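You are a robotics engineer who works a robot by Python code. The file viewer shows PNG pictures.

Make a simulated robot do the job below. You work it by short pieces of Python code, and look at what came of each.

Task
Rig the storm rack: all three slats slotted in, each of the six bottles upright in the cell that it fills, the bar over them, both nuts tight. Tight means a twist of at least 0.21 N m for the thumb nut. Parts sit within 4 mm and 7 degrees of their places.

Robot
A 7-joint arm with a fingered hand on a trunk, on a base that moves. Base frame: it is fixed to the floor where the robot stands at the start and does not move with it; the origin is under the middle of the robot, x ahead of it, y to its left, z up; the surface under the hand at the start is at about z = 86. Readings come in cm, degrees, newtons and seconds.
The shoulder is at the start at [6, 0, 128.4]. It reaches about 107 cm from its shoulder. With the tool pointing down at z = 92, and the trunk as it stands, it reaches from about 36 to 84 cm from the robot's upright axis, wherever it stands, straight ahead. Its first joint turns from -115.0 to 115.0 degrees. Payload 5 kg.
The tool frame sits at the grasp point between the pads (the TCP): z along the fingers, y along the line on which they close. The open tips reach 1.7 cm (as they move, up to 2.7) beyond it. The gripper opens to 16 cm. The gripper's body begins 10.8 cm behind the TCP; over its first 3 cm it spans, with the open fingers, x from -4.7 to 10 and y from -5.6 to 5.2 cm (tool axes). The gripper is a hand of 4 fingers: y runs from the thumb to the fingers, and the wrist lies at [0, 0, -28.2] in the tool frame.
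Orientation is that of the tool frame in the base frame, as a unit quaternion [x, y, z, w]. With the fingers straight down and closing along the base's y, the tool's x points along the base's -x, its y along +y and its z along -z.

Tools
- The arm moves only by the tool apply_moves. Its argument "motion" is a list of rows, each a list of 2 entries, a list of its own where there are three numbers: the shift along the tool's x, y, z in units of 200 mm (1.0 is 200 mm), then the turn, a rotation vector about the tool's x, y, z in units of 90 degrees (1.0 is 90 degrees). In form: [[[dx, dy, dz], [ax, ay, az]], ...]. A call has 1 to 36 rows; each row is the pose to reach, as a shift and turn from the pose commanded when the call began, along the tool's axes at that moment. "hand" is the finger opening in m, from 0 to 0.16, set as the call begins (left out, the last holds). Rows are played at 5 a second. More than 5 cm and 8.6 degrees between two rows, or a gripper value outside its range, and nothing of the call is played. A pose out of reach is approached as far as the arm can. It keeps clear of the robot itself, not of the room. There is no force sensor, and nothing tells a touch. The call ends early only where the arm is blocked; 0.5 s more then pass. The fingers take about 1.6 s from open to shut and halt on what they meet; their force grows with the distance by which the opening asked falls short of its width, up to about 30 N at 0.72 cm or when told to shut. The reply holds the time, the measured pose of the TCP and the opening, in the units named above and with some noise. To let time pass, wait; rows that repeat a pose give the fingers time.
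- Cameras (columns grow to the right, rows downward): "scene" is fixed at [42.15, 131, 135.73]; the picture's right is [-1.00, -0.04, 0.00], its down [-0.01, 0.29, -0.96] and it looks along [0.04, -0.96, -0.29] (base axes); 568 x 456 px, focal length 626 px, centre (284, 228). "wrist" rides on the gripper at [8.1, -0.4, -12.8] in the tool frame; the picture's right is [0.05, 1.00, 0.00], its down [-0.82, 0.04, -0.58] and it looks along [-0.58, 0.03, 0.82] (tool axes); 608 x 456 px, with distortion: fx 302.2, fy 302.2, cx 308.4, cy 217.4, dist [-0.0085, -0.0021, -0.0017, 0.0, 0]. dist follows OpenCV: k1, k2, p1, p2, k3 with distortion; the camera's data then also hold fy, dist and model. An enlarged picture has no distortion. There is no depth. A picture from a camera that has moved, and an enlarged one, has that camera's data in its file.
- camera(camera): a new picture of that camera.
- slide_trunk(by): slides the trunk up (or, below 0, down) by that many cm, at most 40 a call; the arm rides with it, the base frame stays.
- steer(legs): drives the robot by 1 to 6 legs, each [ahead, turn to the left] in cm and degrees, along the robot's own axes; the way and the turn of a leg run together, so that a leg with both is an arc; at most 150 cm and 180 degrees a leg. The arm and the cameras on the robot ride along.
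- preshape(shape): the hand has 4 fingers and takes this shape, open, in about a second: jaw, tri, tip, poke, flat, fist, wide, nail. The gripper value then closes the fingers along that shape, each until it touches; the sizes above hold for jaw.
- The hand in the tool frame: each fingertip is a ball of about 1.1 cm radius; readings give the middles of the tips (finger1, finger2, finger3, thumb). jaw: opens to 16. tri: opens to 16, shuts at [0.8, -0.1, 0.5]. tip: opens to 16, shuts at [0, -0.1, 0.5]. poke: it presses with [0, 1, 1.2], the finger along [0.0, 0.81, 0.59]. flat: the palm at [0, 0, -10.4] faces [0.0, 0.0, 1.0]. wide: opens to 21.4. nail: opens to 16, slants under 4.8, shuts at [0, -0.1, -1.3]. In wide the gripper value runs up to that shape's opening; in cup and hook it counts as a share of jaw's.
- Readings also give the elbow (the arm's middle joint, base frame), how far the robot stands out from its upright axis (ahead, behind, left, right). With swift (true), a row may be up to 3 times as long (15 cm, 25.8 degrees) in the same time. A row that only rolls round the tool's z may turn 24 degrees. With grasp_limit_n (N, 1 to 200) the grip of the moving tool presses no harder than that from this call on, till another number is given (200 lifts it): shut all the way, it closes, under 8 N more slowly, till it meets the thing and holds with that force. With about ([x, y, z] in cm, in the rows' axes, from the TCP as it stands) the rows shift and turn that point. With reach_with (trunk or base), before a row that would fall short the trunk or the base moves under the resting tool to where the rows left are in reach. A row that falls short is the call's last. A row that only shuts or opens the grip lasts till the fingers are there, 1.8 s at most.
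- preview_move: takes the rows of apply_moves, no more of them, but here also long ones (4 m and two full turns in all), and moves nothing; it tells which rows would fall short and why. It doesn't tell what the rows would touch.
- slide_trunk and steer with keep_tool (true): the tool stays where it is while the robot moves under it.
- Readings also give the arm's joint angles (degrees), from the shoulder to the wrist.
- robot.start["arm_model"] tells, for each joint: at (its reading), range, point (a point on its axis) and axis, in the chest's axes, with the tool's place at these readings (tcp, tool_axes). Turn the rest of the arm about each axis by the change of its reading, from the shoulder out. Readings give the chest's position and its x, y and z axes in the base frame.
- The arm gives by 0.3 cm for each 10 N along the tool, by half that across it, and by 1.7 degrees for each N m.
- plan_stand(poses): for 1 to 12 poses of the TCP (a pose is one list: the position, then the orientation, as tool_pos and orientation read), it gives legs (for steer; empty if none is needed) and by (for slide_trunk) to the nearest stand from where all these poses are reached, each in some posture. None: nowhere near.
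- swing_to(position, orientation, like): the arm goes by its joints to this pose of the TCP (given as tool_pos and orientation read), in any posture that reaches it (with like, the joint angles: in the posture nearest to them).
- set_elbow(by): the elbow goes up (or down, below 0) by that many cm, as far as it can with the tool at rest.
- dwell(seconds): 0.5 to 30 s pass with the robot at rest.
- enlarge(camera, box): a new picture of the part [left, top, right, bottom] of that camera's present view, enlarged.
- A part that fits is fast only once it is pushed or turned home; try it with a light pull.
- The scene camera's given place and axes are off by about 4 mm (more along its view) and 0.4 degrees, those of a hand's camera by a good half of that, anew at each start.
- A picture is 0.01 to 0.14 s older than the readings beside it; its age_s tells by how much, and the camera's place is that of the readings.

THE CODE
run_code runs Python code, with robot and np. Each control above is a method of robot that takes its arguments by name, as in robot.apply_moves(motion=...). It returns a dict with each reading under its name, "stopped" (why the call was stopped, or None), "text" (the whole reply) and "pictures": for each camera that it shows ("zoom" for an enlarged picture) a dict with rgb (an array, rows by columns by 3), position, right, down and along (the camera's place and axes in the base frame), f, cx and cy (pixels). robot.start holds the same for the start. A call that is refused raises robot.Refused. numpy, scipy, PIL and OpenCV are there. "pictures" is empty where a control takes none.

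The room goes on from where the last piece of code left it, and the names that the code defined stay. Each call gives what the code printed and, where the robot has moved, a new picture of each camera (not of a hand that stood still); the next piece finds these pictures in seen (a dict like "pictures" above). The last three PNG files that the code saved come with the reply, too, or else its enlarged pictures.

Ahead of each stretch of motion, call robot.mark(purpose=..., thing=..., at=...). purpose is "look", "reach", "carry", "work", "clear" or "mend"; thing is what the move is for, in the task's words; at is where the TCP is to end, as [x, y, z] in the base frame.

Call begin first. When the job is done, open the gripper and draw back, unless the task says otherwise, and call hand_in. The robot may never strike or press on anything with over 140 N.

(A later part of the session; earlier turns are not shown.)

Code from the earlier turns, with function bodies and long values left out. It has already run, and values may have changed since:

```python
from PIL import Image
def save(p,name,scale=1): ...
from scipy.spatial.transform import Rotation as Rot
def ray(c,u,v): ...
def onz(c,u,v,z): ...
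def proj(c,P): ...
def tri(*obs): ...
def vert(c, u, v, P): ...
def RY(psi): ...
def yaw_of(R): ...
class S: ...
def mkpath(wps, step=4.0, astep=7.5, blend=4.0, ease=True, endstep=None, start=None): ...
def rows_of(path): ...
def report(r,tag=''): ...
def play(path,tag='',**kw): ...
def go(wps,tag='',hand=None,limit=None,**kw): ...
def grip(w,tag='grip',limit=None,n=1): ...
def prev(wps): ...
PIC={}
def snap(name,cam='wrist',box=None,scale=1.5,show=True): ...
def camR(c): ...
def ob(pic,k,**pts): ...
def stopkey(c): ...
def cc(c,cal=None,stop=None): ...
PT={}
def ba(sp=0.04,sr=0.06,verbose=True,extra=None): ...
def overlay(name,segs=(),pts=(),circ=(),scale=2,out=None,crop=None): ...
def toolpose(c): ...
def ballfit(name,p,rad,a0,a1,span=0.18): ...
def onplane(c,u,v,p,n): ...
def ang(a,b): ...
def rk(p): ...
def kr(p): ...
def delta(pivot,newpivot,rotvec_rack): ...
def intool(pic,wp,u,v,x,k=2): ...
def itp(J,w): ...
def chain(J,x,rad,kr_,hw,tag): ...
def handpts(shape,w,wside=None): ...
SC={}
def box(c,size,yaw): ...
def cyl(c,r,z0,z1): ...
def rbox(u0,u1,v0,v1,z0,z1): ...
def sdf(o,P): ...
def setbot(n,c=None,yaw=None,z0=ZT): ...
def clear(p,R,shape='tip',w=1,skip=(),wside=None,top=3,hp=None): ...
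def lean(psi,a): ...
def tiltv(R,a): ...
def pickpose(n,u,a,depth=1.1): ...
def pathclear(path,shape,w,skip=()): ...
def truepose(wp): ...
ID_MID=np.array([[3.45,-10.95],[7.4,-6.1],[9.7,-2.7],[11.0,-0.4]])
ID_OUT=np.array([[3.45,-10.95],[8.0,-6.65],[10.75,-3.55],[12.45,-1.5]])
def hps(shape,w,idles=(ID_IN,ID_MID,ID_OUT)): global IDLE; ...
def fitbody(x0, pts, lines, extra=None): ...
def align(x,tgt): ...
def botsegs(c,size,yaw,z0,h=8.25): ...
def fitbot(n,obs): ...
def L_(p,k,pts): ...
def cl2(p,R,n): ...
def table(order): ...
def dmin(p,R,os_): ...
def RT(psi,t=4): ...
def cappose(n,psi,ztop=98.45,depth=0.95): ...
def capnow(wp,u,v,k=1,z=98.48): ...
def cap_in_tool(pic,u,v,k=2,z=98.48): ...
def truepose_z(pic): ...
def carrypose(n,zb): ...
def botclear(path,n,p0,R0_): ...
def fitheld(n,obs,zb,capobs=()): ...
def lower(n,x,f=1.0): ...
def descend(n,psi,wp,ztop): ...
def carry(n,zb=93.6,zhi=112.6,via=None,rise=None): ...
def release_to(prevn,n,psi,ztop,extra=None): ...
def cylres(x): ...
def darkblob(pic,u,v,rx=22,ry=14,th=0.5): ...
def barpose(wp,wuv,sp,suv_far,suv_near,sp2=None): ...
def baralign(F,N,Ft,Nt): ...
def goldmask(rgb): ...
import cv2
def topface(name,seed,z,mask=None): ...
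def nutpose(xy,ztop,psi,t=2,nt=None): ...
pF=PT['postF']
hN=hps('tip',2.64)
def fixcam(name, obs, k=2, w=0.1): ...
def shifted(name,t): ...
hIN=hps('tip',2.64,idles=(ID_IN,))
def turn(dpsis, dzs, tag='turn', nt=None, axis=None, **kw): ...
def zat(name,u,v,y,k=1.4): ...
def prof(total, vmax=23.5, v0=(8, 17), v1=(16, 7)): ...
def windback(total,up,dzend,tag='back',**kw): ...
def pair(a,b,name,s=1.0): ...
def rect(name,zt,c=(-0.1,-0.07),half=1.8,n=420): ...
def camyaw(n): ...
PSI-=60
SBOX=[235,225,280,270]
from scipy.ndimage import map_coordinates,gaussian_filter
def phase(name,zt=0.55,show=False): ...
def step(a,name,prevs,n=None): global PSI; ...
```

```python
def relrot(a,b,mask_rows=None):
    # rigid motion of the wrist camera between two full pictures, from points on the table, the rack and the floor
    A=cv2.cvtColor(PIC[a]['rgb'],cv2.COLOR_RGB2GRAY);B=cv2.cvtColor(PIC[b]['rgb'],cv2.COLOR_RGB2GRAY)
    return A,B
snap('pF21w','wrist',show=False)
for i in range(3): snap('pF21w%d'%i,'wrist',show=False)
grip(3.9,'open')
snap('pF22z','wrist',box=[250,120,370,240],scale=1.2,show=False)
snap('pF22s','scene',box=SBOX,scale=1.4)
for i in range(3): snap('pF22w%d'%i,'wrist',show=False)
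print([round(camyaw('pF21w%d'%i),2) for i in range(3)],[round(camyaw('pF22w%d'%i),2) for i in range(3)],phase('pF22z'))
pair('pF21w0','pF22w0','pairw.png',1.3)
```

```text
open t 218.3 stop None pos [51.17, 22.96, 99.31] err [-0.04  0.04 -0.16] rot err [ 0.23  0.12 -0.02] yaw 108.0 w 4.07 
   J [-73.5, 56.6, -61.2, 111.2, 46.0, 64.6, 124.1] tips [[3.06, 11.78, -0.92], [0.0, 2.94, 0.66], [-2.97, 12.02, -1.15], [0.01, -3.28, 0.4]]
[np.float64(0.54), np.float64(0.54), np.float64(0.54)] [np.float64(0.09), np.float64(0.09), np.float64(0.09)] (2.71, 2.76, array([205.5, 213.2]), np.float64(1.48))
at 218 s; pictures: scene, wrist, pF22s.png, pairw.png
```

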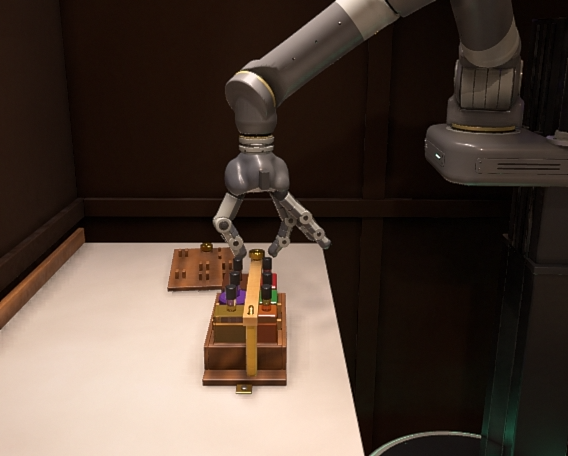

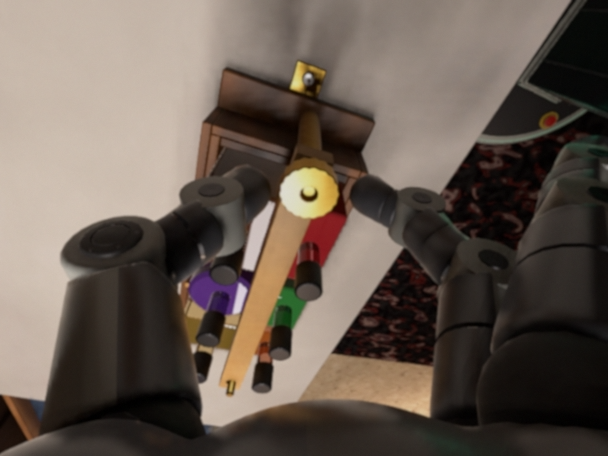

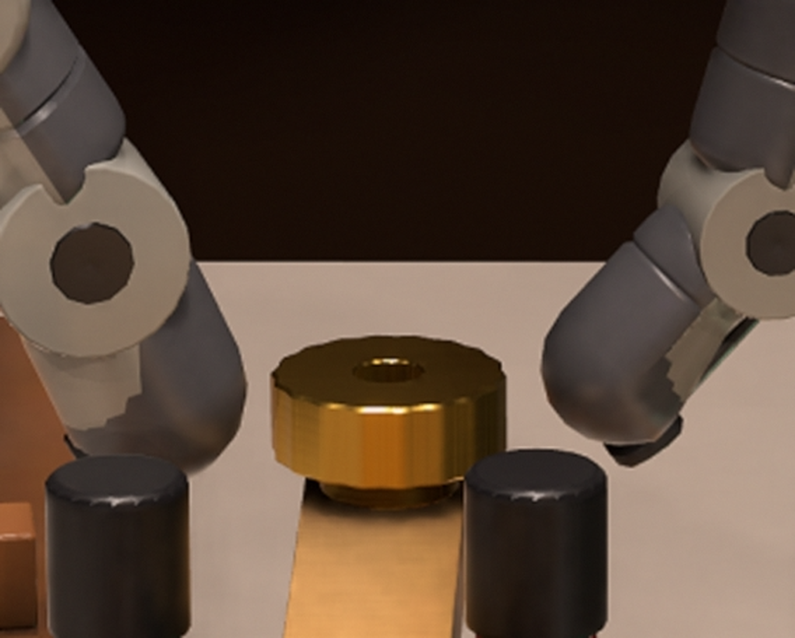

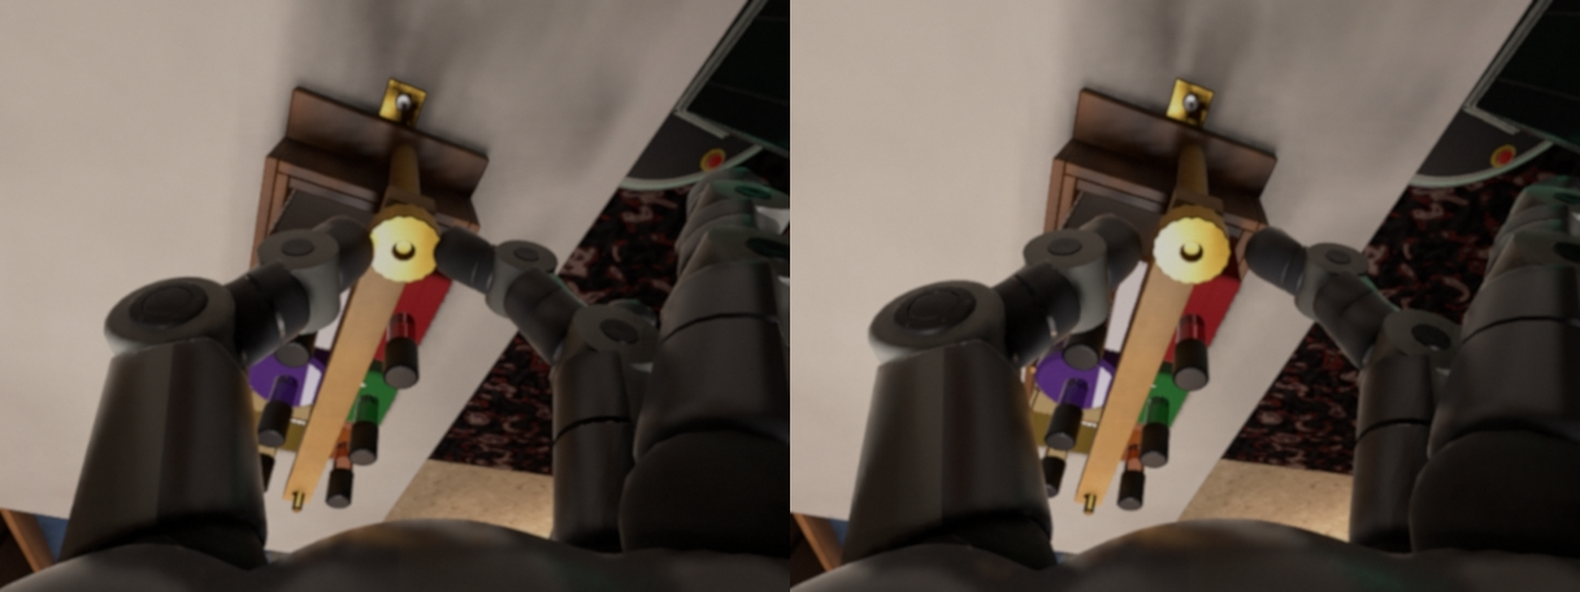

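```python
play([(S.p+[0,0,-0.28],S.R)],'lower',hand=0,grasp_limit_n=30)
grip(0,'squeeze',limit=30)
NT=np.array([-0.04,-0.09,0.15])
snap('pF23z','wrist',box=[250,120,370,240],scale=1.2,show=False)
snap('pF23s','scene',box=SBOX,scale=1.4)
print(phase('pF23z',0.15),camyaw('pF23z'))
step(17,'pF24',['pF23'])
```

```text
lower t 219.0 stop None pos [51.19, 22.92, 98.84] err [-0.02 -0.   -0.35] rot err [ 0.23  0.12 -0.02] yaw 108.0 w 2.89 
   J [-73.3, 56.8, -61.0, 111.1, 46.3, 64.3, 124.0] tips [[3.0, 12.35, -1.26], [-0.07, 2.4, 0.58], [-2.98, 12.37, -1.49], [0.03, -2.74, 0.36]]
squeeze t 219.7 stop None pos [51.07, 22.88, 99.01] err [-0.14 -0.04 -0.18] rot err [0.07 0.09 0.14] yaw 108.1 w 2.61 
   J [-73.3, 56.9, -60.9, 111.1, 46.3, 64.3, 123.9] tips [[3.0, 11.37, -0.46], [0.01, 2.07, 0.49], [-3.02, 11.57, -0.83], [0.0, -2.53, 0.35]]
(2.48, 2.78, array([207.2, 211.2]), np.float64(1.473)) 0.32025837271599755
pF24 t 220.7 stop None pos [51.14, 22.61, 98.96] err [-0.05 -0.34 -0.23] rot err [-0.24  0.08 -0.03] yaw 91.0 w 2.62 
   J [-75.2, 59.9, -64.2, 111.1, 48.0, 67.9, 138.3] tips [[3.04, 10.3, 0.14], [0.01, 2.07, 0.49], [-2.98, 9.45, 0.53], [0.0, -2.53, 0.35]]
[51.17 22.71 99.02] [51.19 22.95 99.19] -269.0 yaw err 0.23558476929670746
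pF23 (3.35, 1.25, array([208.5, 235.6]), np.float64(1.488))
pF24 (3.25, 0.29, array([204.8, 207.7]), np.float64(1.567))
at 221 s; pictures: scene, wrist, pF23s.png, pF24s.png, rect.png
```

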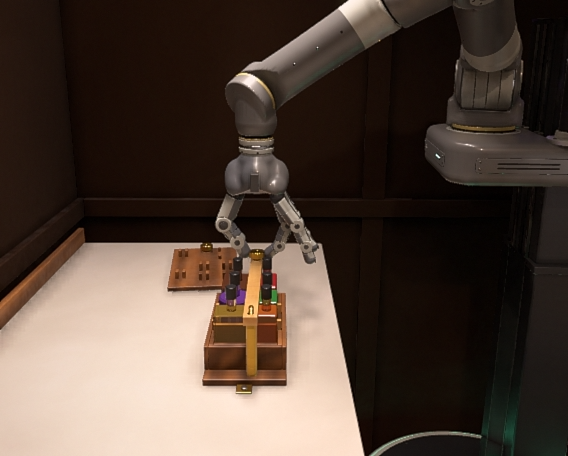

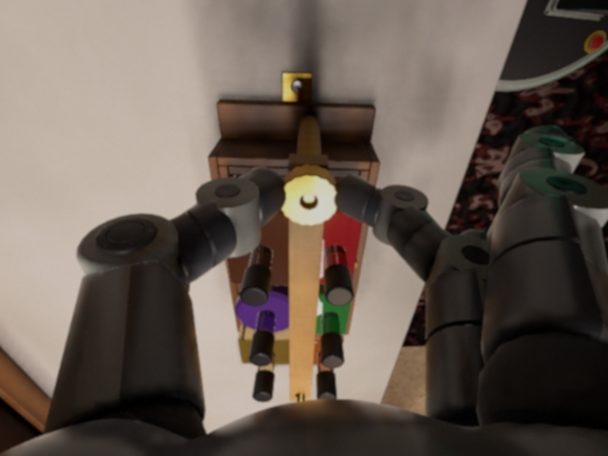

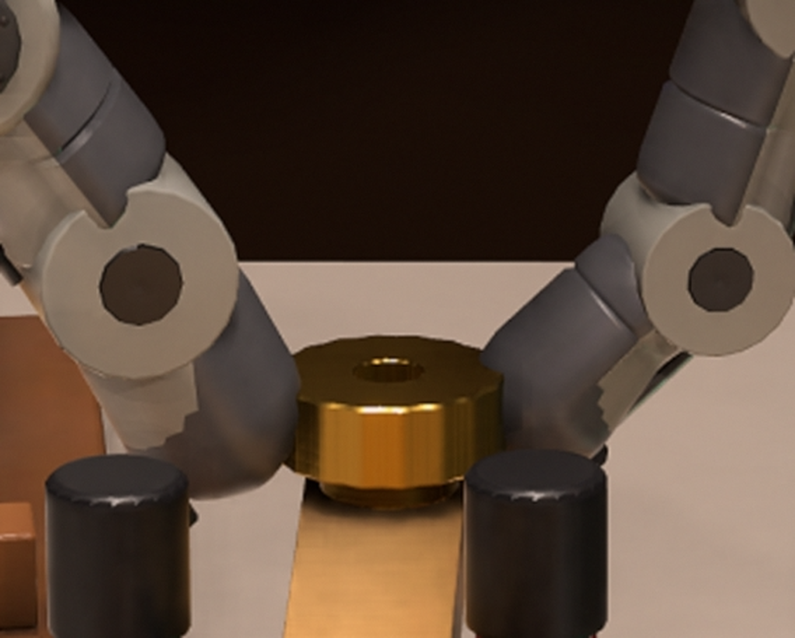

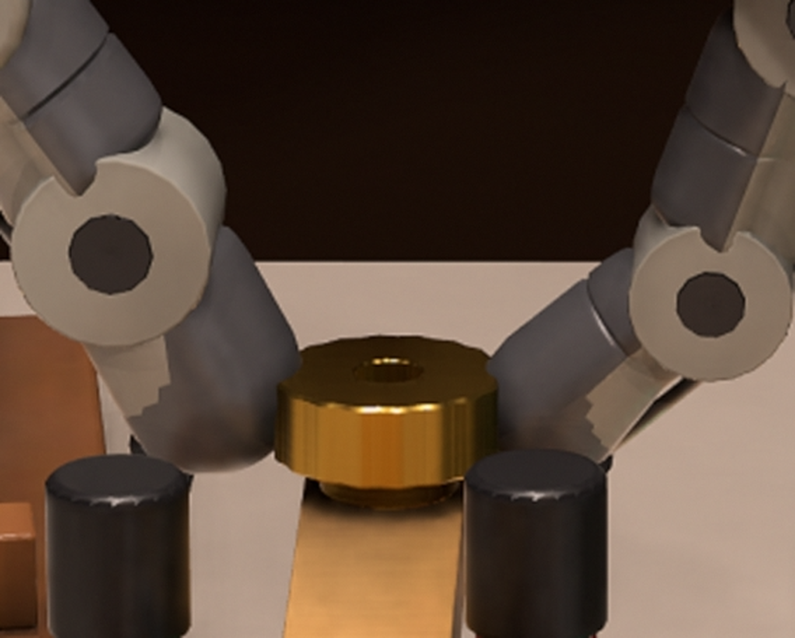

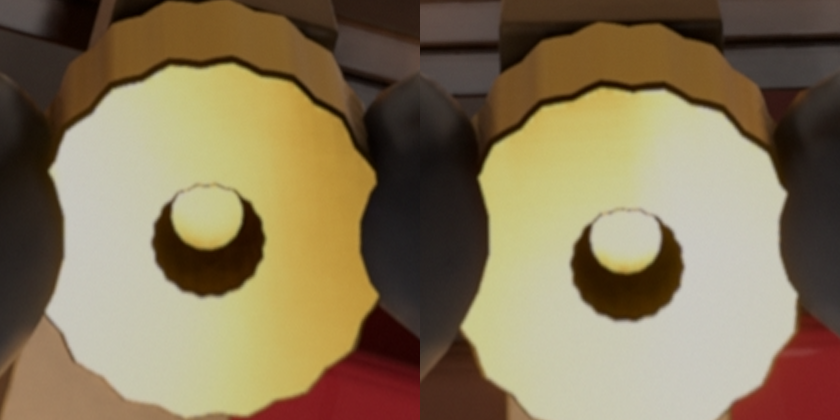

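```python
names=['pF16','pF19','pF20','pF21','pF22','pF23','pF24']
ims=[cv2.resize(PIC[n+'s']['rgb'][232:368,185:372],None,fx=2.2,fy=2.2,interpolation=cv2.INTER_CUBIC) for n in names]
ims.append(np.zeros_like(ims[0]))
Image.fromarray(np.concatenate([np.concatenate(ims[:4],1),np.concatenate(ims[4:],1)],0)).save('cmp.png')
def phase(name,zt=0.55,c0=(-0.1,-0.07)):
    im=rect(name,zt,c=c0).astype(float);n=im.shape[0];sc=(n-1)/3.6
    L=gaussian_filter(np.log(im+8),(1,1,0))
    c=np.array([n/2,n/2+2.])
    th=np.radians(np.concatenate([np.arange(35,146,1.),np.arange(215,326,1.)]))
    for it in range(3):
        rr=np.arange(1.33*sc,1.62*sc,0.5) if it==0 else np.arange(r0-9,r0+9,0.5)
        X=c[0]+np.outer(np.cos(th),rr);Y=c[1]-np.outer(np.sin(th),rr)
        G=sum(np.gradient(map_coordinates(L[...,k],[Y,X],order=1,mode='nearest'),axis=1)**2 for k in range(3))
        r=rr[G.argmax(1)]
        A=np.c_[np.ones(len(th)),np.cos(th),np.sin(th),np.cos(2*th),np.cos(18*th),np.sin(18*th)]
        w=np.ones(len(th))
        for _ in range(8):
            s=np.linalg.lstsq(A*w[:,None],r*w,rcond=None)[0];w=1/np.sqrt(1+((A@s-r)/1.2)**2)
        c=c+[s[1],-s[2]];r0=s[0]-0.6*s[3]
    return round(float(np.degrees(np.arctan2(s[5],s[4]))/18%20),2),round(float(np.hypot(s[4],s[5])),2),c.round(1),round(r0/sc,3)
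for n,zt,c in [('pF15',.55,(-.18,-.07)),('pF16',.55,(-.15,-.07)),('pF17',.55,(-.15,-.07)),('pF18',.55,(-.15,-.07)),('pF19',.55,(-.1,-.07)),('pF20',.55,(-.1,-.07)),('pF21',.55,(-.1,-.07)),('pF22',.4,(-.05,-.1)),('pF23',.15,(-.1,-.1)),('pF24',.15,(-.3,-.1))]:
    ph=phase(n+'z',zt,c);y=yaw_of(toolpose(n+'z')[1]);print(n,ph,'abs',round((ph[0]+y)%20,2),round(y,2))
```

```text
pF15 (5.66, 2.62, array([211.6, 212.4]), np.float64(1.467)) abs 19.14 -66.52
pF16 (4.88, 2.71, array([213.5, 214.1]), np.float64(1.468)) abs 18.86 -126.02
pF17 (8.85, 2.81, array([211.4, 210.3]), np.float64(1.484)) abs 12.99 -175.86
pF18 (13.46, 2.76, array([214. , 210.3]), np.float64(1.497)) abs 7.67 154.21
pF19 (15.45, 2.66, array([214.7, 213.9]), np.float64(1.473)) abs 18.01 142.56
pF20 (19.09, 2.71, array([213. , 209.4]), np.float64(1.472)) abs 3.79 124.7
pF21 (2.26, 2.81, array([214.6, 206.1]), np.float64(1.467)) abs 10.8 108.54
pF22 (2.68, 2.73, array([208.5, 208.6]), np.float64(1.463)) abs 10.77 108.09
pF23 (2.53, 2.76, array([210.7, 211.2]), np.float64(1.473)) abs 10.85 108.32
pF24 (18.37, 2.68, array([209.1, 211.5]), np.float64(1.475)) abs 9.61 91.24
at 221 s; pictures: cmp.png
```

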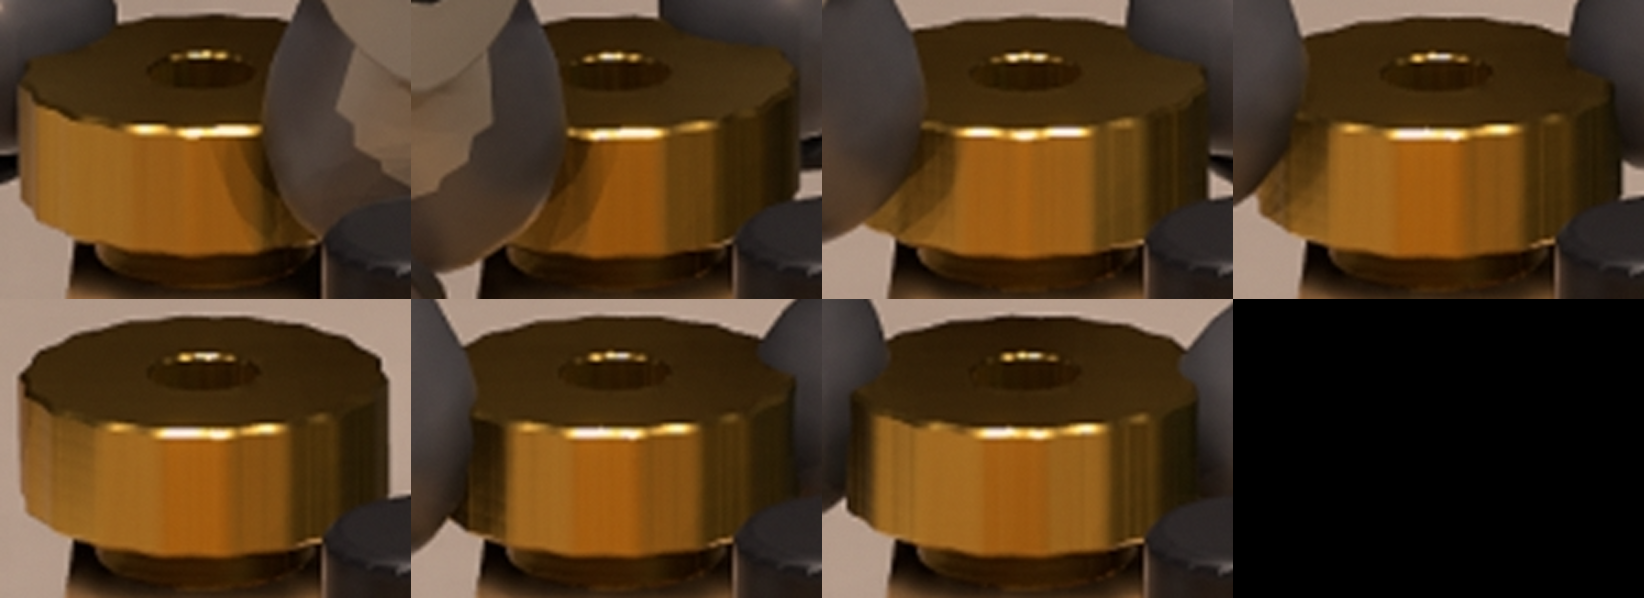

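```python
def absphase(n,zt,c):
    ph=phase(n+'z',zt,c)
    # recentre once
    c=(c[0]-(ph[2][1]-210)/116.4,c[1]+(ph[2][0]-210)/116.4);ph=phase(n+'z',zt,c)
    y=yaw_of(toolpose(n+'z')[1]);print(n,'rel',ph[0],'amp',ph[1],'centre',np.round(c,2),'abs',round((ph[0]+y)%20,2),'yaw',round(y,2),'yaw err',round(camyaw(n+'z'),2))
    return c
def step(a,name,zt,c,fr=None,dz=0):
    global PSI
    fr=fr or ([0.1,0.3,0.55,0.78,0.94,1.0] if a>25 else [0.3,0.7,1.0])
    A=-np.array(fr)*a
    turn(A,A/360*0.125+dz*np.array(fr),name);PSI-=a
    snap(name+'z','wrist',box=[250,120,370,240],scale=1.2,show=True)
    snap(name+'s','scene',box=SBOX,scale=1.4)
    return absphase(name,zt,c)
c=absphase('pF24',.15,(-.3,-.1))
c=step(8,'pF25',.15,c)
```

```text
pF24 rel 18.31 amp 2.73 centre [-0.31 -0.11] abs 9.55 yaw 91.24 yaw err 0.24
pF25 t 221.6 stop None pos [51.18, 22.82, 99.01] err [-0.01 -0.14 -0.17] rot err [0.1  0.24 0.35] yaw 83.4 w 2.62 
   J [-75.8, 61.2, -65.4, 111.0, 48.9, 69.7, 144.7] tips [[3.04, 10.3, 0.14], [0.01, 2.07, 0.49], [-2.98, 9.45, 0.53], [0.03, -2.41, 0.32]]
pF25 rel 5.26 amp 2.71 centre [-0.15 -0.08] abs 8.73 yaw 83.47 yaw err 0.47
at 222 s; pictures: scene, wrist, pF25z.png, pF25s.png
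```

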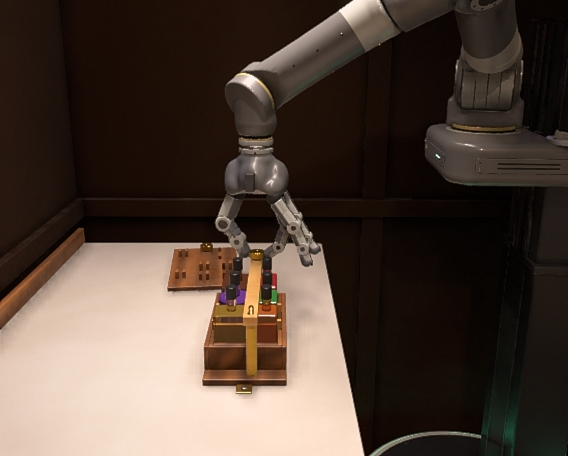

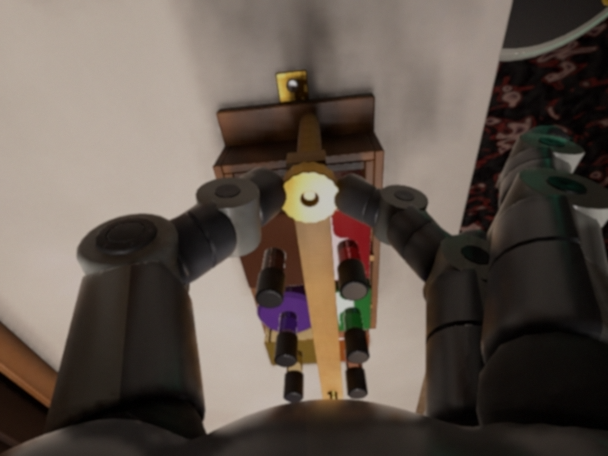

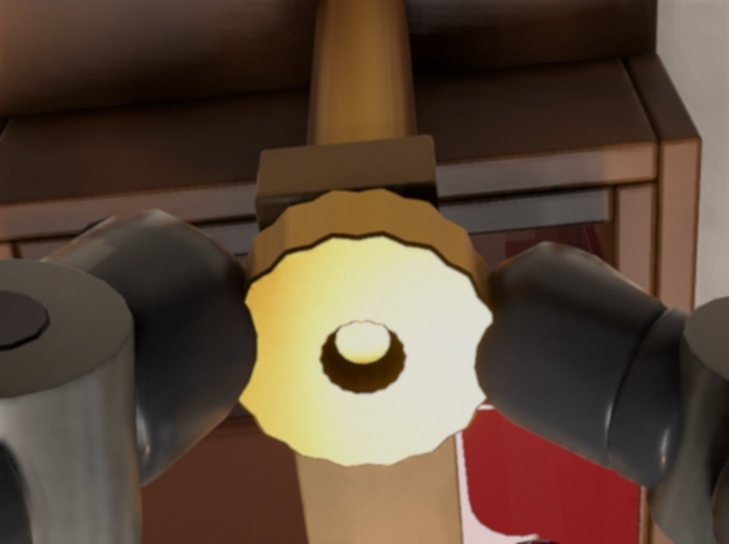

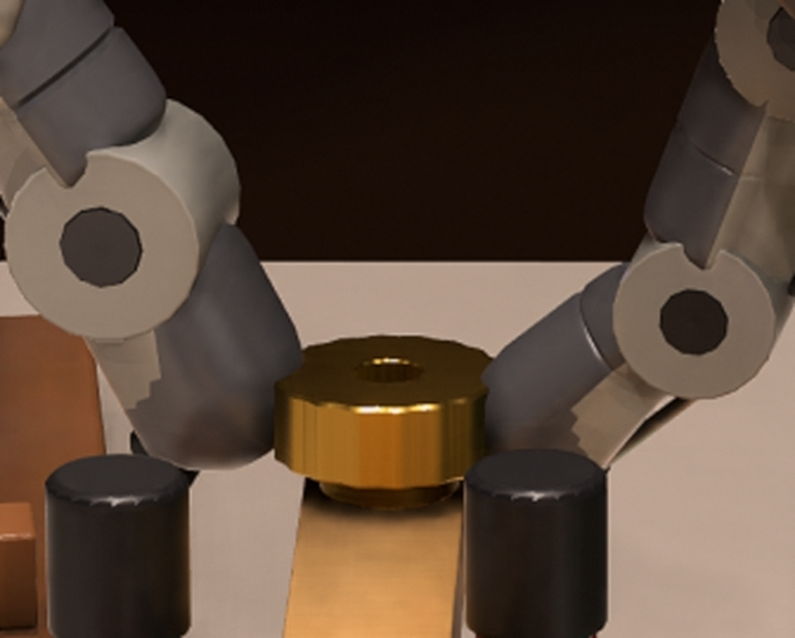

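```python
snap('pF25w','wrist',show=False)
robot.mark(purpose='clear',thing='thumb nut',at=[float(S.p[0]),float(S.p[1]),103.0])
grip(4.0,'open')
snap('pF26z','wrist',box=[250,120,370,240],scale=1.2,show=False)
snap('pF26w','wrist',show=False)
snap('pF26s','scene',box=SBOX,scale=1.4)
absphase('pF26',.15,(-.1,-.1))
def spring(a,b,show=None):
    # hand's turn between two full wrist pictures, by tracked points of known depth (rack/table and floor)
    A=cv2.cvtColor(PIC[a]['rgb'],cv2.COLOR_RGB2GRAY);B=cv2.cvtColor(PIC[b]['rgb'],cv2.COLOR_RGB2GRAY)
    A=cv2.createCLAHE(3,(4,4)).apply(A);B=cv2.createCLAHE(3,(4,4)).apply(B)
    p0=cv2.goodFeaturesToTrack(A,600,0.01,5)
    p1,st,er=cv2.calcOpticalFlowPyrLK(A,B,p0,None,winSize=(15,15),maxLevel=1)
    C=cc(a);out=[]
    for u,v,s in zip(p0[:,0],p1[:,0],st[:,0]):
        if not s: continue
        o,d=ray(C,*u);q=onz(C,u[0],u[1],86.15)
        if q[0]<38.5 and d[2]<0: out.append((d,ray(C,*v)[1],u,v))   # beyond the table's edge: floor, far away
    D0=np.array([x[0] for x in out]);D1=np.array([x[1] for x in out]);mv=np.linalg.norm(D0-D1,axis=1)
    keep=(mv>0.0008)&(mv<0.02)
    for _ in range(6):
        R,_r=Rot.align_vectors(D0[keep],D1[keep]);e=np.linalg.norm(R.apply(D1)-D0,axis=1);keep=e<max(0.0008,np.percentile(e[keep],70))
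    return np.degrees(R.as_rotvec()).round(2),int(keep.sum()),len(out)
print('release 1',spring('pF21w0','pF22w0'))
print('release 2',spring('pF25w','pF26w'))
```

```text
open t 223.1 stop None pos [51.22, 22.93, 98.98] err [ 0.03 -0.03 -0.2 ] rot err [ 0.16 -0.01  0.19] yaw 83.2 w 4.14 
   J [-75.9, 61.1, -65.5, 111.1, 49.1, 69.7, 144.9] tips [[2.98, 11.54, -0.59], [0.03, 3.13, 0.54], [-3.03, 12.28, -1.34], [-0.08, -3.25, 0.37]]
pF26 rel 5.48 amp 2.67 centre [-0.07 -0.08] abs 8.81 yaw 83.33 yaw err 0.33
release 1 (array([-0.09,  0.24, -0.6 ]), 136, 332)
release 2 (array([ 0.16, -0.03, -0.36]), 77, 252)
at 223 s; pictures: scene, wrist, pF26s.png
```

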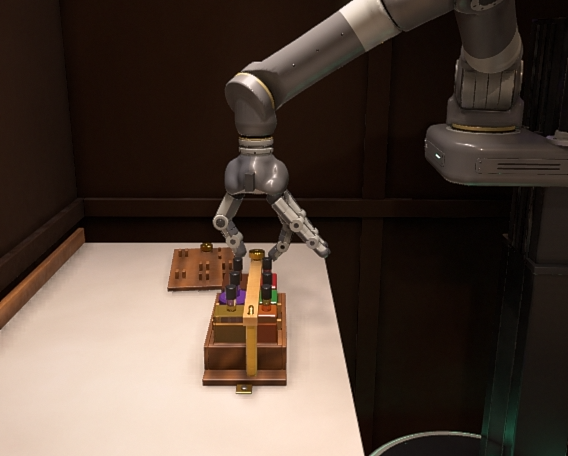

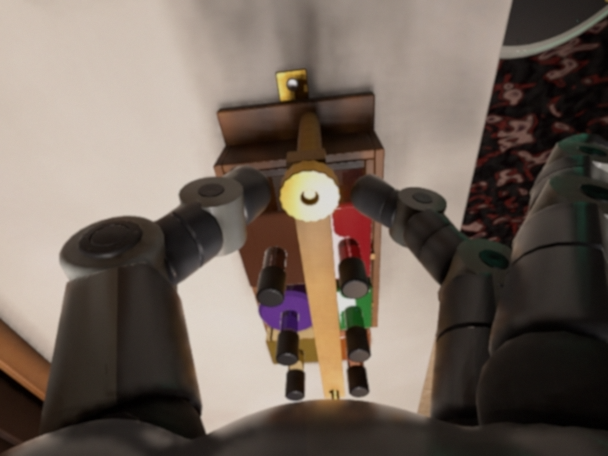

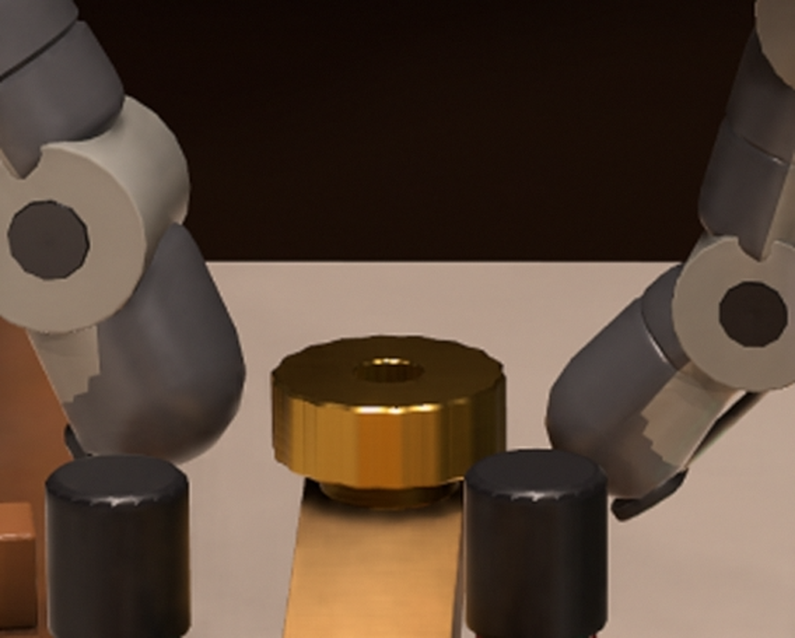

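```python
SC.pop('nutA',None)
SC['nutF']=[('cyl',np.array([pF[0],pF[1],98.4]),1.5,0.55)]
print(SC['nutB'])
def rows_unwrap(path):
    rows=[];prev_=np.zeros(3)
    for p,r in path:
        rv=np.degrees((S.R.inv()*r).as_rotvec());m=np.linalg.norm(rv)
        c=[rv]+([rv*(1-360/m),rv*(1+360/m)] if m>1e-6 else [])
        rv=min(c,key=lambda x:np.linalg.norm(x-prev_));prev_=rv
        rows.append([list(map(float,S.R.inv().apply(p-S.p)/20)),list(map(float,rv/90))])
    return rows
hO=hps('tip',4.0)
for psi in (-28,-25,-22,6,10,14,36,38,40,42,44,46):
    R=RT(psi,2);c=PT['nutB'].copy();c[2]=88.7
    print(psi,clear(c-R.apply([0,-.15,.48]),R,hp=hO,skip=('nutB','stand','table'),top=2))
RB=RT(42,2)
cB=np.array([66.2,-10.72,88.7]);pB=cB-RB.apply([0,-.1,.48])
hovB=pB+np.array([0,0.1,1.7])
from scipy.interpolate import PchipInterpolator as PC
p0=S.p.copy()
K=np.array([0,1,2,4,8,12,15,17,18])
P=np.array([p0,p0+[0,0,0.8],p0+[0,-0.2,2.4],p0+[1.5,-3.3,4.0],[58.5,6.5,102.5],[64.3,-6.5,98.0],hovB+[-0.1,0.3,3.0],hovB+[0,0,0.6],hovB])
psi0=PSI;Y=np.array([psi0,psi0+2,psi0+12,psi0+54,psi0+146,psi0+238,42-17,42-2,42]);T=np.array([0,0,0,0,0,0,1,2,2.])
ks=np.arange(1,19)
pathB=[(PC(K,P)(k),RT(float(PC(K,Y)(k)),float(PC(K,T)(k)))) for k in ks]
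print(PSI,np.diff(np.r_[psi0,PC(K,Y)(ks)]).round(1),np.linalg.norm(np.diff(np.array([p0]+[p for p,_ in pathB]),axis=0),axis=1).round(1))
print([clear(p,R,hp=hO,top=1)[0] for p,R in pathB])
print(robot.preview_move(motion=rows_unwrap(pathB))['text'])
```

```text
[('cyl', array([ 66.17, -10.68,  88.35]), 1.51, 0.5500000000000043)]
-28 [(1.13, 'holders', 'F2k'), (1.77, 'pegs', 'Ttip')]
-25 [(1.24, 'holders', 'F2k'), (1.9, 'pegs', 'Ttip')]
-22 [(1.37, 'holders', 'F2k'), (2.04, 'pegs', 'Ttip')]
6 [(1.24, 'holders', 'F1tip'), (2.33, 'pegs', 'F1tip')]
10 [(1.19, 'holders', 'F1tip'), (2.11, 'pegs', 'F1tip')]
14 [(0.76, 'holders', 'F1tip'), (1.98, 'pegs', 'F1tip')]
36 [(0.93, 'holders', 'F3tip'), (1.43, 'pegs', 'F2tip')]
38 [(1.19, 'holders', 'F3tip'), (1.33, 'pegs', 'F2tip')]
40 [(1.04, 'holders', 'F3nail'), (1.24, 'pegs', 'F2tip')]
42 [(0.82, 'holders', 'F3nail'), (1.14, 'pegs', 'F2tip')]
44 [(0.75, 'holders', 'F3nail'), (1.04, 'pegs', 'F2tip')]
46 [(0.66, 'holders', 'F3tip'), (0.94, 'pegs', 'F2tip')]
-277.0 [ 2.  10.  18.8 23.2 22.3 23.1 23.4 23.2 23.2 23.3 23.1 22.5 24.  23.5 16.5  9.4  5.6  2. ] [0.8 1.6 1.6 2.3 2.8 3.7 4.  3.9 3.9 4.2 3.9 3.  2.3 2.1 1.6 1.3 1.1 0.6]
[(0.56, 'nutF', 'Ttip'), (1.52, 'nutF', 'F2tip'), (2.35, 'nutF', 'F2nail'), (3.07, 'nutF', 'Tnail'), (3.51, 'nutF', 'Tnail'), (5.6, 'nutF', 'Ttip'), (8.81, 'nutF', 'Ttip'), (12.13, 'nutF', 'Tk'), (11.23, 'holders', 'F2nail'), (10.09, 'holders', 'F2nail'), (9.25, 'holders', 'F2nail'), (7.63, 'nutB', 'Tnail'), (5.91, 'nutB', 'Tnail'), (4.53, 'nutB', 'Tnail'), (3.42, 'nutB', 'Tnail'), (2.33, 'nutB', 'Ttip'), (1.43, 'nutB', 'Ttip'), (0.99, 'nutB', 'Ttip')]
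every row is in reach
fingertips at the last pose, as now bent (base frame): [[56.2, -4.1, 91.7], [64.1, -8.3, 90.1], [60.2, 0.5, 92.4], [68.3, -13.0, 90.1]]
at 223 s; pictures: scene, wrist
```

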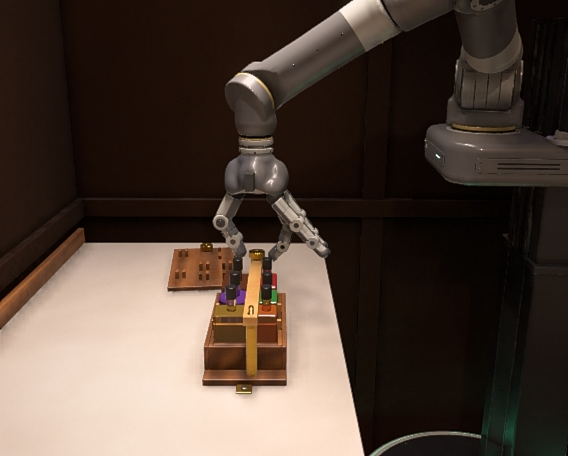

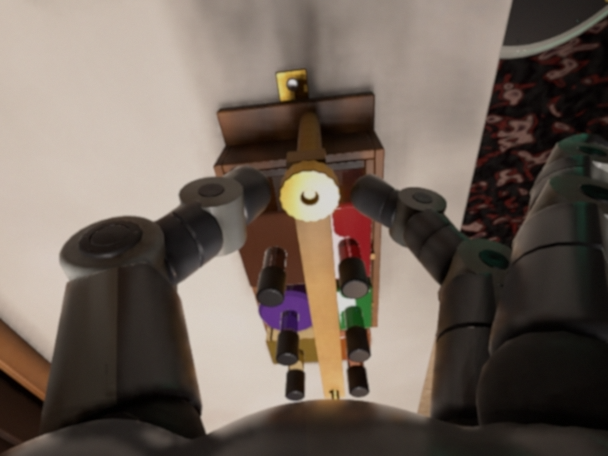

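```python
RB=RT(39,2);pB=cB-RB.apply([0,-.1,.48]);hovB=pB+np.array([0,0.1,1.7])
P=np.array([p0,p0+[0,0,0.8],p0+[0,-0.2,2.4],p0+[1.5,-3.3,4.0],[58.5,6.5,102.5],[64.3,-6.5,98.0],hovB+[-0.1,0.3,3.0],hovB+[0,0,0.6],hovB])
Y=np.array([psi0,psi0+2,psi0+12,psi0+54,psi0+146,psi0+237,39-16,39-2,39])
pathB=[(PC(K,P)(k),RT(float(PC(K,Y)(k)),float(PC(K,T)(k)))) for k in ks]
robot.mark(purpose='reach',thing='second thumb nut',at=[float(x) for x in pB])
r=robot.apply_moves(motion=rows_unwrap(pathB),swift=True)
S.p,S.R=np.array(pathB[-1][0]),pathB[-1][1];report(r,'toNutB');PSI=39.0
if r['stopped']: print(r['text'])
snap('nB1z','wrist',box=[210,90,410,260],scale=1.2)
snap('nB1s','scene',box=[185,225,230,261],scale=1.2)
print(toolpose('nB1z')[0],S.p)
```

```text
toNutB t 227.2 stop None pos [66.15, -10.63, 90.81] err [ 0.   -0.07 -0.07] rot err [ 0.27  0.12 -0.1 ] yaw 38.9 w 4.14 
   J [18.2, 56.5, 10.8, 85.4, -24.2, 47.5, -144.4] tips [[3.03, 12.51, -1.49], [0.03, 3.13, 0.54], [-3.0, 12.58, -1.43], [-0.08, -3.25, 0.37]]
[ 66.16 -10.74  90.7 ] [ 66.15 -10.56  90.88]
at 227 s; pictures: scene, wrist, nB1z.png, nB1s.png
```

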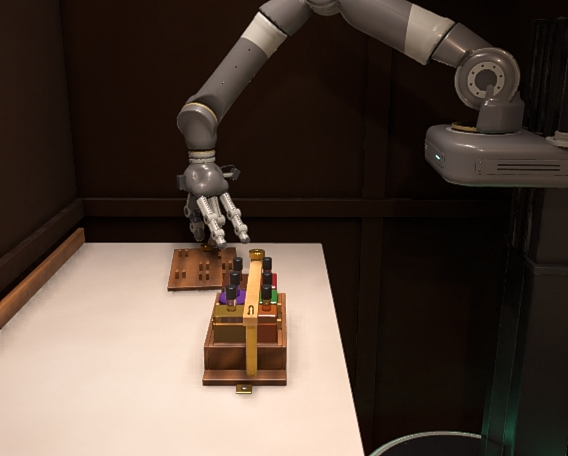

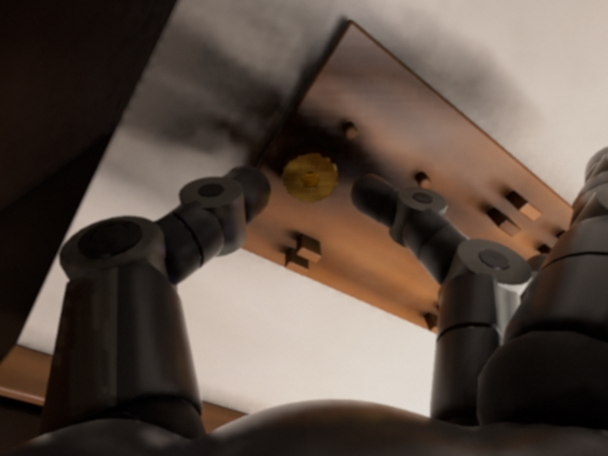

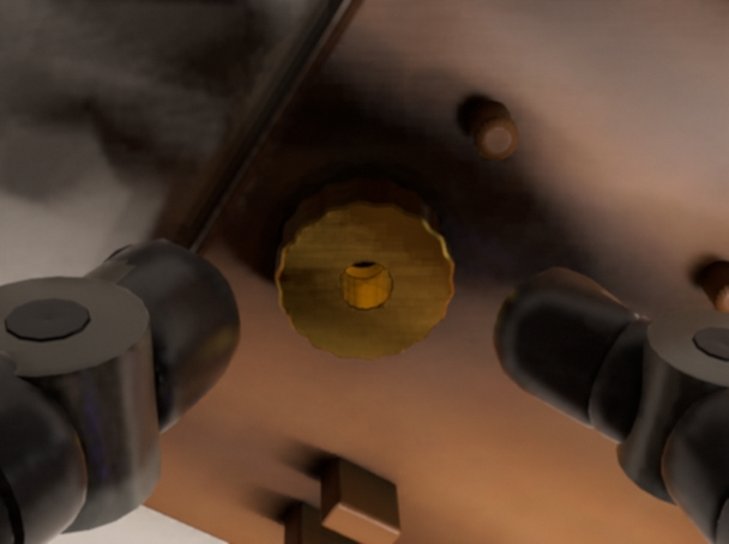

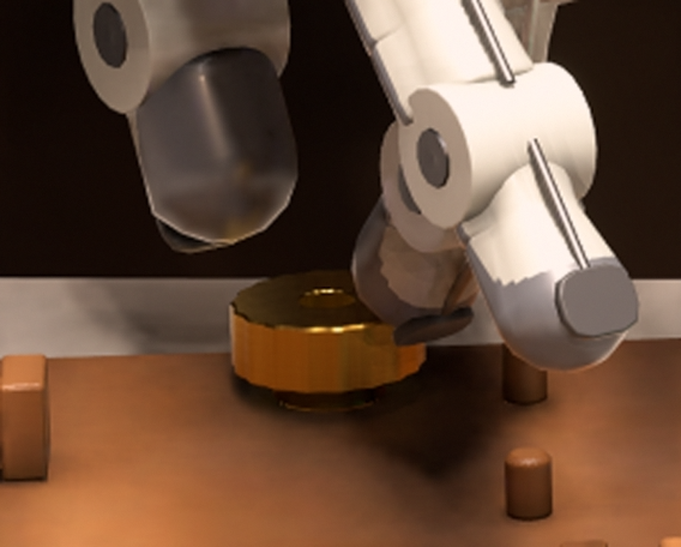

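```python
tp,tR=toolpose('nB1z')
for z in (88.8,88.93,89.05):
    q=onz(cc('nB1z'),366/1.2,285/1.2,z);a=onz(cc('nB1z'),276/1.2,278/1.2,z);b=onz(cc('nB1z'),455/1.2,282/1.2,z)
    print(z,q,tR.inv().apply(q-(tp-[0,0,1.55])),np.linalg.norm(a-b))
print(tri((cc('nB1z'),366/1.2,285/1.2),(cc('nB1s'),328/1.2,298/1.2)))
```

```text
88.8 [ 66.12 -10.73  88.8 ] [0.03 0.02 0.35] 3.0298760400284523
88.93 [ 66.07 -10.78  88.93] [0.1  0.01 0.22] 3.0028773992669477
89.05 [ 66.03 -10.83  89.05] [0.16 0.01 0.1 ] 2.9779555770255635
(array([ 66.13, -10.73,  88.8 ]), [0.01, 0.01])
at 227 s; pictures: none, as the robot has not moved
```

```python
p0=S.p.copy();dx=RB.apply([0.1,0.08,0]);dx[2]=0
play([(p0+dx*0.8+[0,0,-0.65],RB),(p0+dx+[0,0,-1.25],RB),(p0+dx+[0,0,-1.52],RB)],'downB')
snap('nB2z','wrist',box=[250,120,370,240],scale=1.0)
tp,tR=toolpose('nB2z')
grip(0,'closeB',limit=18)
snap('nB3z','wrist',box=[250,120,370,240],scale=1.2)
snap('nB3s','scene',box=[185,225,230,261],scale=1.2)
print(toolpose('nB3z')[0],S.p)
```

```text
downB t 228.1 stop None pos [66.12, -10.7, 89.04] err [ 0.1  -0.14 -0.32] rot err [ 0.12  0.19 -0.21] yaw 38.8 w 4.14 
   J [18.1, 58.1, 10.7, 85.0, -24.1, 46.1, -143.6] tips [[3.03, 12.51, -1.49], [0.03, 3.13, 0.54], [-3.0, 12.58, -1.43], [-0.08, -3.25, 0.37]]
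closeB t 230.0 stop None pos [66.1, -10.72, 89.3] err [ 0.08 -0.16 -0.06] rot err [ 0.16  0.08 -0.1 ] yaw 38.9 w 2.58 
   J [18.1, 58.1, 10.6, 85.0, -24.1, 46.0, -143.5] tips [[2.97, 11.02, -0.26], [0.0, 1.6, 0.5], [-3.04, 10.99, -0.33], [0.01, -3.05, 0.36]]
[ 66.14 -10.66  89.13] [ 66.02 -10.56  89.36]
at 230 s; pictures: scene, wrist, nB2z.png, nB3z.png, nB3s.png
```

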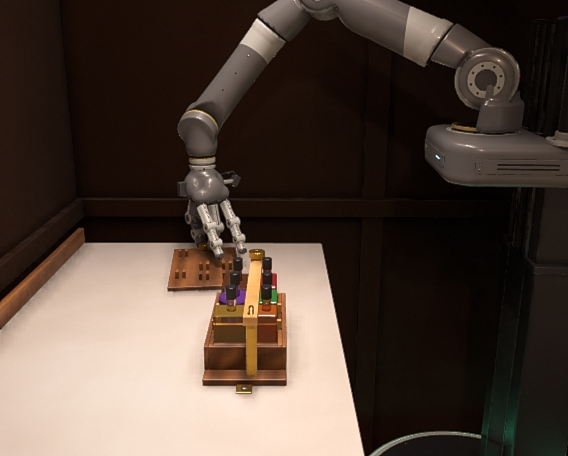

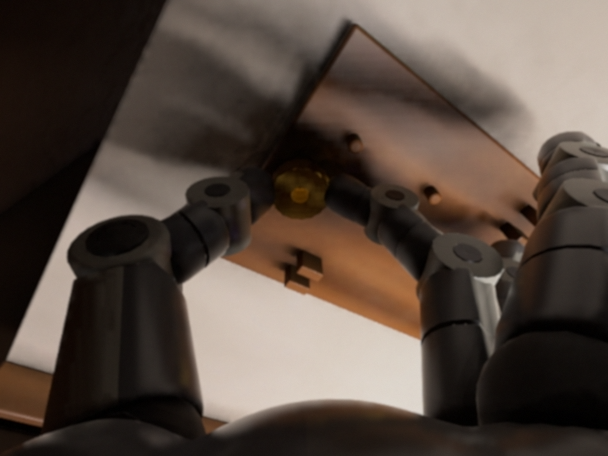

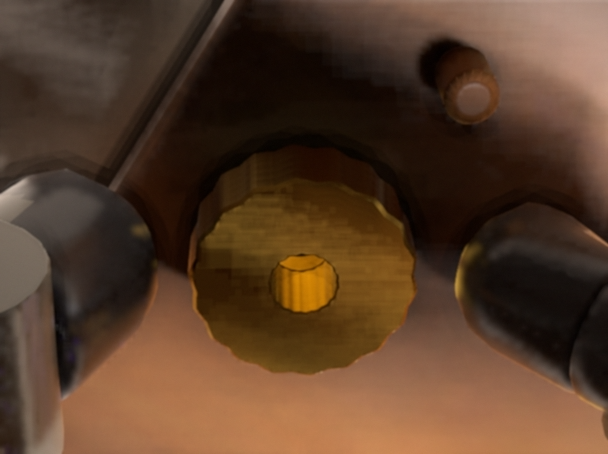

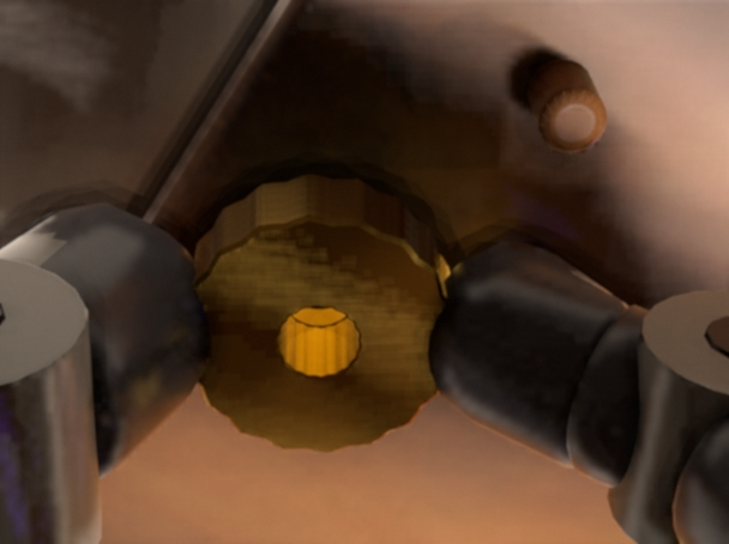

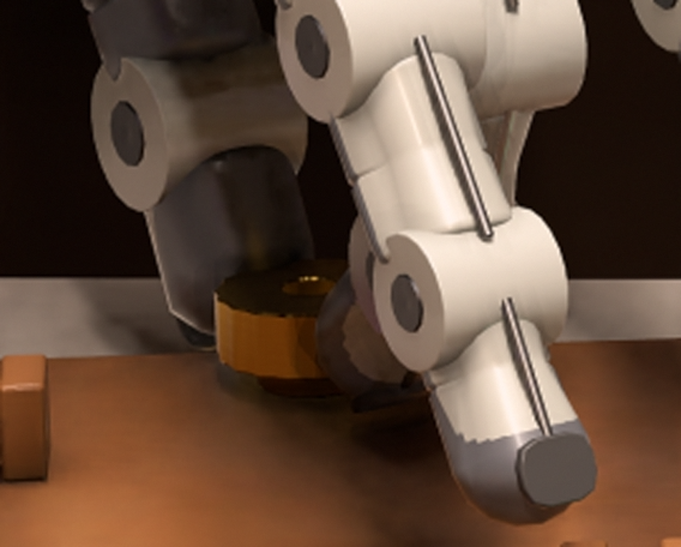

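```python
SC.pop('nutB',None)
pN=PT['postN']
NT=np.array([-0.05,-0.55,0.3])
hov=nutpose(pN[:2]+[0.0,0.08],pN[2]+1.62+1.1+0.2,125)
p0=S.p.copy()
lift=[(p0+[0,0,0.5],RB),(p0+[0,0,1.3],RB)]
rest=mkpath([(p0+[0,0,6],RT(41,2)),(np.array([60,12,104.0]),RT(72,2)),(hov[0]+[0.6,-3,2.6],RT(121,2)),hov],start=lift[-1],blend=4,step=4.6)
path=lift+rest
print(len(path),[clear(p,R,hp=hN,top=1,skip=('stand',))[0] for p,R in path])
print([round(float(p[2]-1.95),1) for p,R in path if p[1]>19])
r=robot.preview_move(motion=rows_of(path));print(r['text'])
for name,hp_,zt,t in (('grip,in',hIN,0.3,2),('grip,in',hIN,0.5,0),('open',hps('tip',3.8,idles=(ID_OUT,ID_MID)),0.5,0)):
  for top in (99.5,99.0):
    res=[]
    for psi in range(135,-136,-15):
        p,R=nutpose(pN[:2],top,psi,t=t,nt=np.array([-0.05,-0.08,zt]))
        c=[x for x in clear(p,R,hp=hp_,top=3,skip=('postN',)) if x[1]!='bar'][0];res.append((psi,c[0],c[1][:3],c[2]))
    print(name,zt,t,top,[x for x in res if x[1]<0.9])
```

```text
18 [(1.31, 'pegs', 'F2tip'), (1.64, 'pegs', 'F2nail'), (3.51, 'pegs', 'F2nail'), (6.47, 'pegs', 'F2nail'), (7.88, 'holders', 'F2nail'), (9.02, 'holders', 'F2nail'), (8.43, 'nutF', 'F3nail'), (6.42, 'nutF', 'F3nail'), (4.61, 'nutF', 'F3nail'), (3.93, 'nutF', 'F3tip'), (4.06, 'nutF', 'F2nail'), (3.6, 'nutF', 'F2nail'), (2.7, 'coffee', 'F2nail'), (3.05, 'violet', 'Tnail'), (2.86, 'mint', 'F2nail'), (2.69, 'orange', 'F2nail'), (1.6, 'orange', 'F2nail'), (1.85, 'orange', 'F2tip')]
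[102.2, 102.2, 102.3, 102.3, 102.4, 102.4, 101.1, 99.9]
every row is in reach
fingertips at the last pose, as now bent (base frame): [[42.5, 37.7, 102.3], [48.5, 45.5, 101.2], [39.1, 42.6, 102.3], [52.3, 48.1, 101.1]]
grip,in 0.3 2 99.5 [(135, 0.51, 'ora', 'F2k'), (60, 0.84, 'van', 'Tk'), (45, 0.8, 'van', 'T'), (30, 0.82, 'van', 'T'), (15, 0.88, 'van', 'Tk'), (0, 0.68, 'ora', 'Tk'), (-15, 0.4, 'ora', 'T'), (-30, 0.46, 'ora', 'T'), (-45, 0.71, 'ora', 'Tk'), (-120, 0.71, 'van', 'F2k'), (-135, -0.14, 'vio', 'F3tip')]
grip,in 0.3 2 99.0 [(135, 0.12, 'ora', 'F2k'), (60, 0.53, 'van', 'Tk'), (45, 0.56, 'van', 'T'), (30, 0.58, 'van', 'T'), (15, 0.59, 'van', 'Tk'), (0, 0.19, 'ora', 'Tk'), (-15, 0.16, 'ora', 'T'), (-30, 0.22, 'ora', 'T'), (-45, 0.28, 'ora', 'Tk'), (-120, 0.44, 'van', 'F2k'), (-135, -0.14, 'vio', 'F3tip')]
grip,in 0.5 0 99.5 [(135, 0.55, 'ora', 'F2k'), (0, 0.89, 'ora', 'Ttip'), (-15, 0.57, 'ora', 'Ttip'), (-30, 0.62, 'ora', 'Ttip'), (-120, 0.73, 'van', 'F2k'), (-135, -0.14, 'vio', 'F3tip')]
grip,in 0.5 0 99.0 [(135, 0.14, 'ora', 'F2k'), (60, 0.74, 'van', 'Tk'), (45, 0.75, 'van', 'T'), (30, 0.77, 'van', 'T'), (15, 0.79, 'van', 'Tk'), (0, 0.53, 'ora', 'Tk'), (-15, 0.34, 'ora', 'T'), (-30, 0.4, 'ora', 'T'), (-45, 0.58, 'ora', 'Tk'), (-120, 0.43, 'van', 'F2k'), (-135, -0.14, 'vio', 'F3tip')]
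open 0.5 0 99.5 [(135, 0.45, 'ora', 'F2tip'), (45, 0.5, 'van', 'Ttip'), (30, 0.53, 'van', 'Ttip'), (0, 0.53, 'ora', 'Ttip'), (-15, 0.09, 'ora', 'Ttip'), (-30, 0.16, 'ora', 'Ttip'), (-45, 0.69, 'ora', 'Ttip'), (-120, 0.65, 'van', 'F2k'), (-135, 0.18, 'van', 'F2')]
open 0.5 0 99.0 [(135, 0.11, 'ora', 'F2k'), (60, 0.53, 'van', 'Tk'), (45, 0.29, 'van', 'T'), (30, 0.32, 'van', 'T'), (15, 0.56, 'van', 'Tk'), (0, 0.38, 'ora', 'Tk'), (-15, -0.11, 'ora', 'Ttip'), (-30, -0.04, 'ora', 'Ttip'), (-45, 0.46, 'ora', 'Tk'), (-120, 0.32, 'van', 'F2k'), (-135, -0.13, 'van', 'F2')]
at 230 s; pictures: scene, wrist
```

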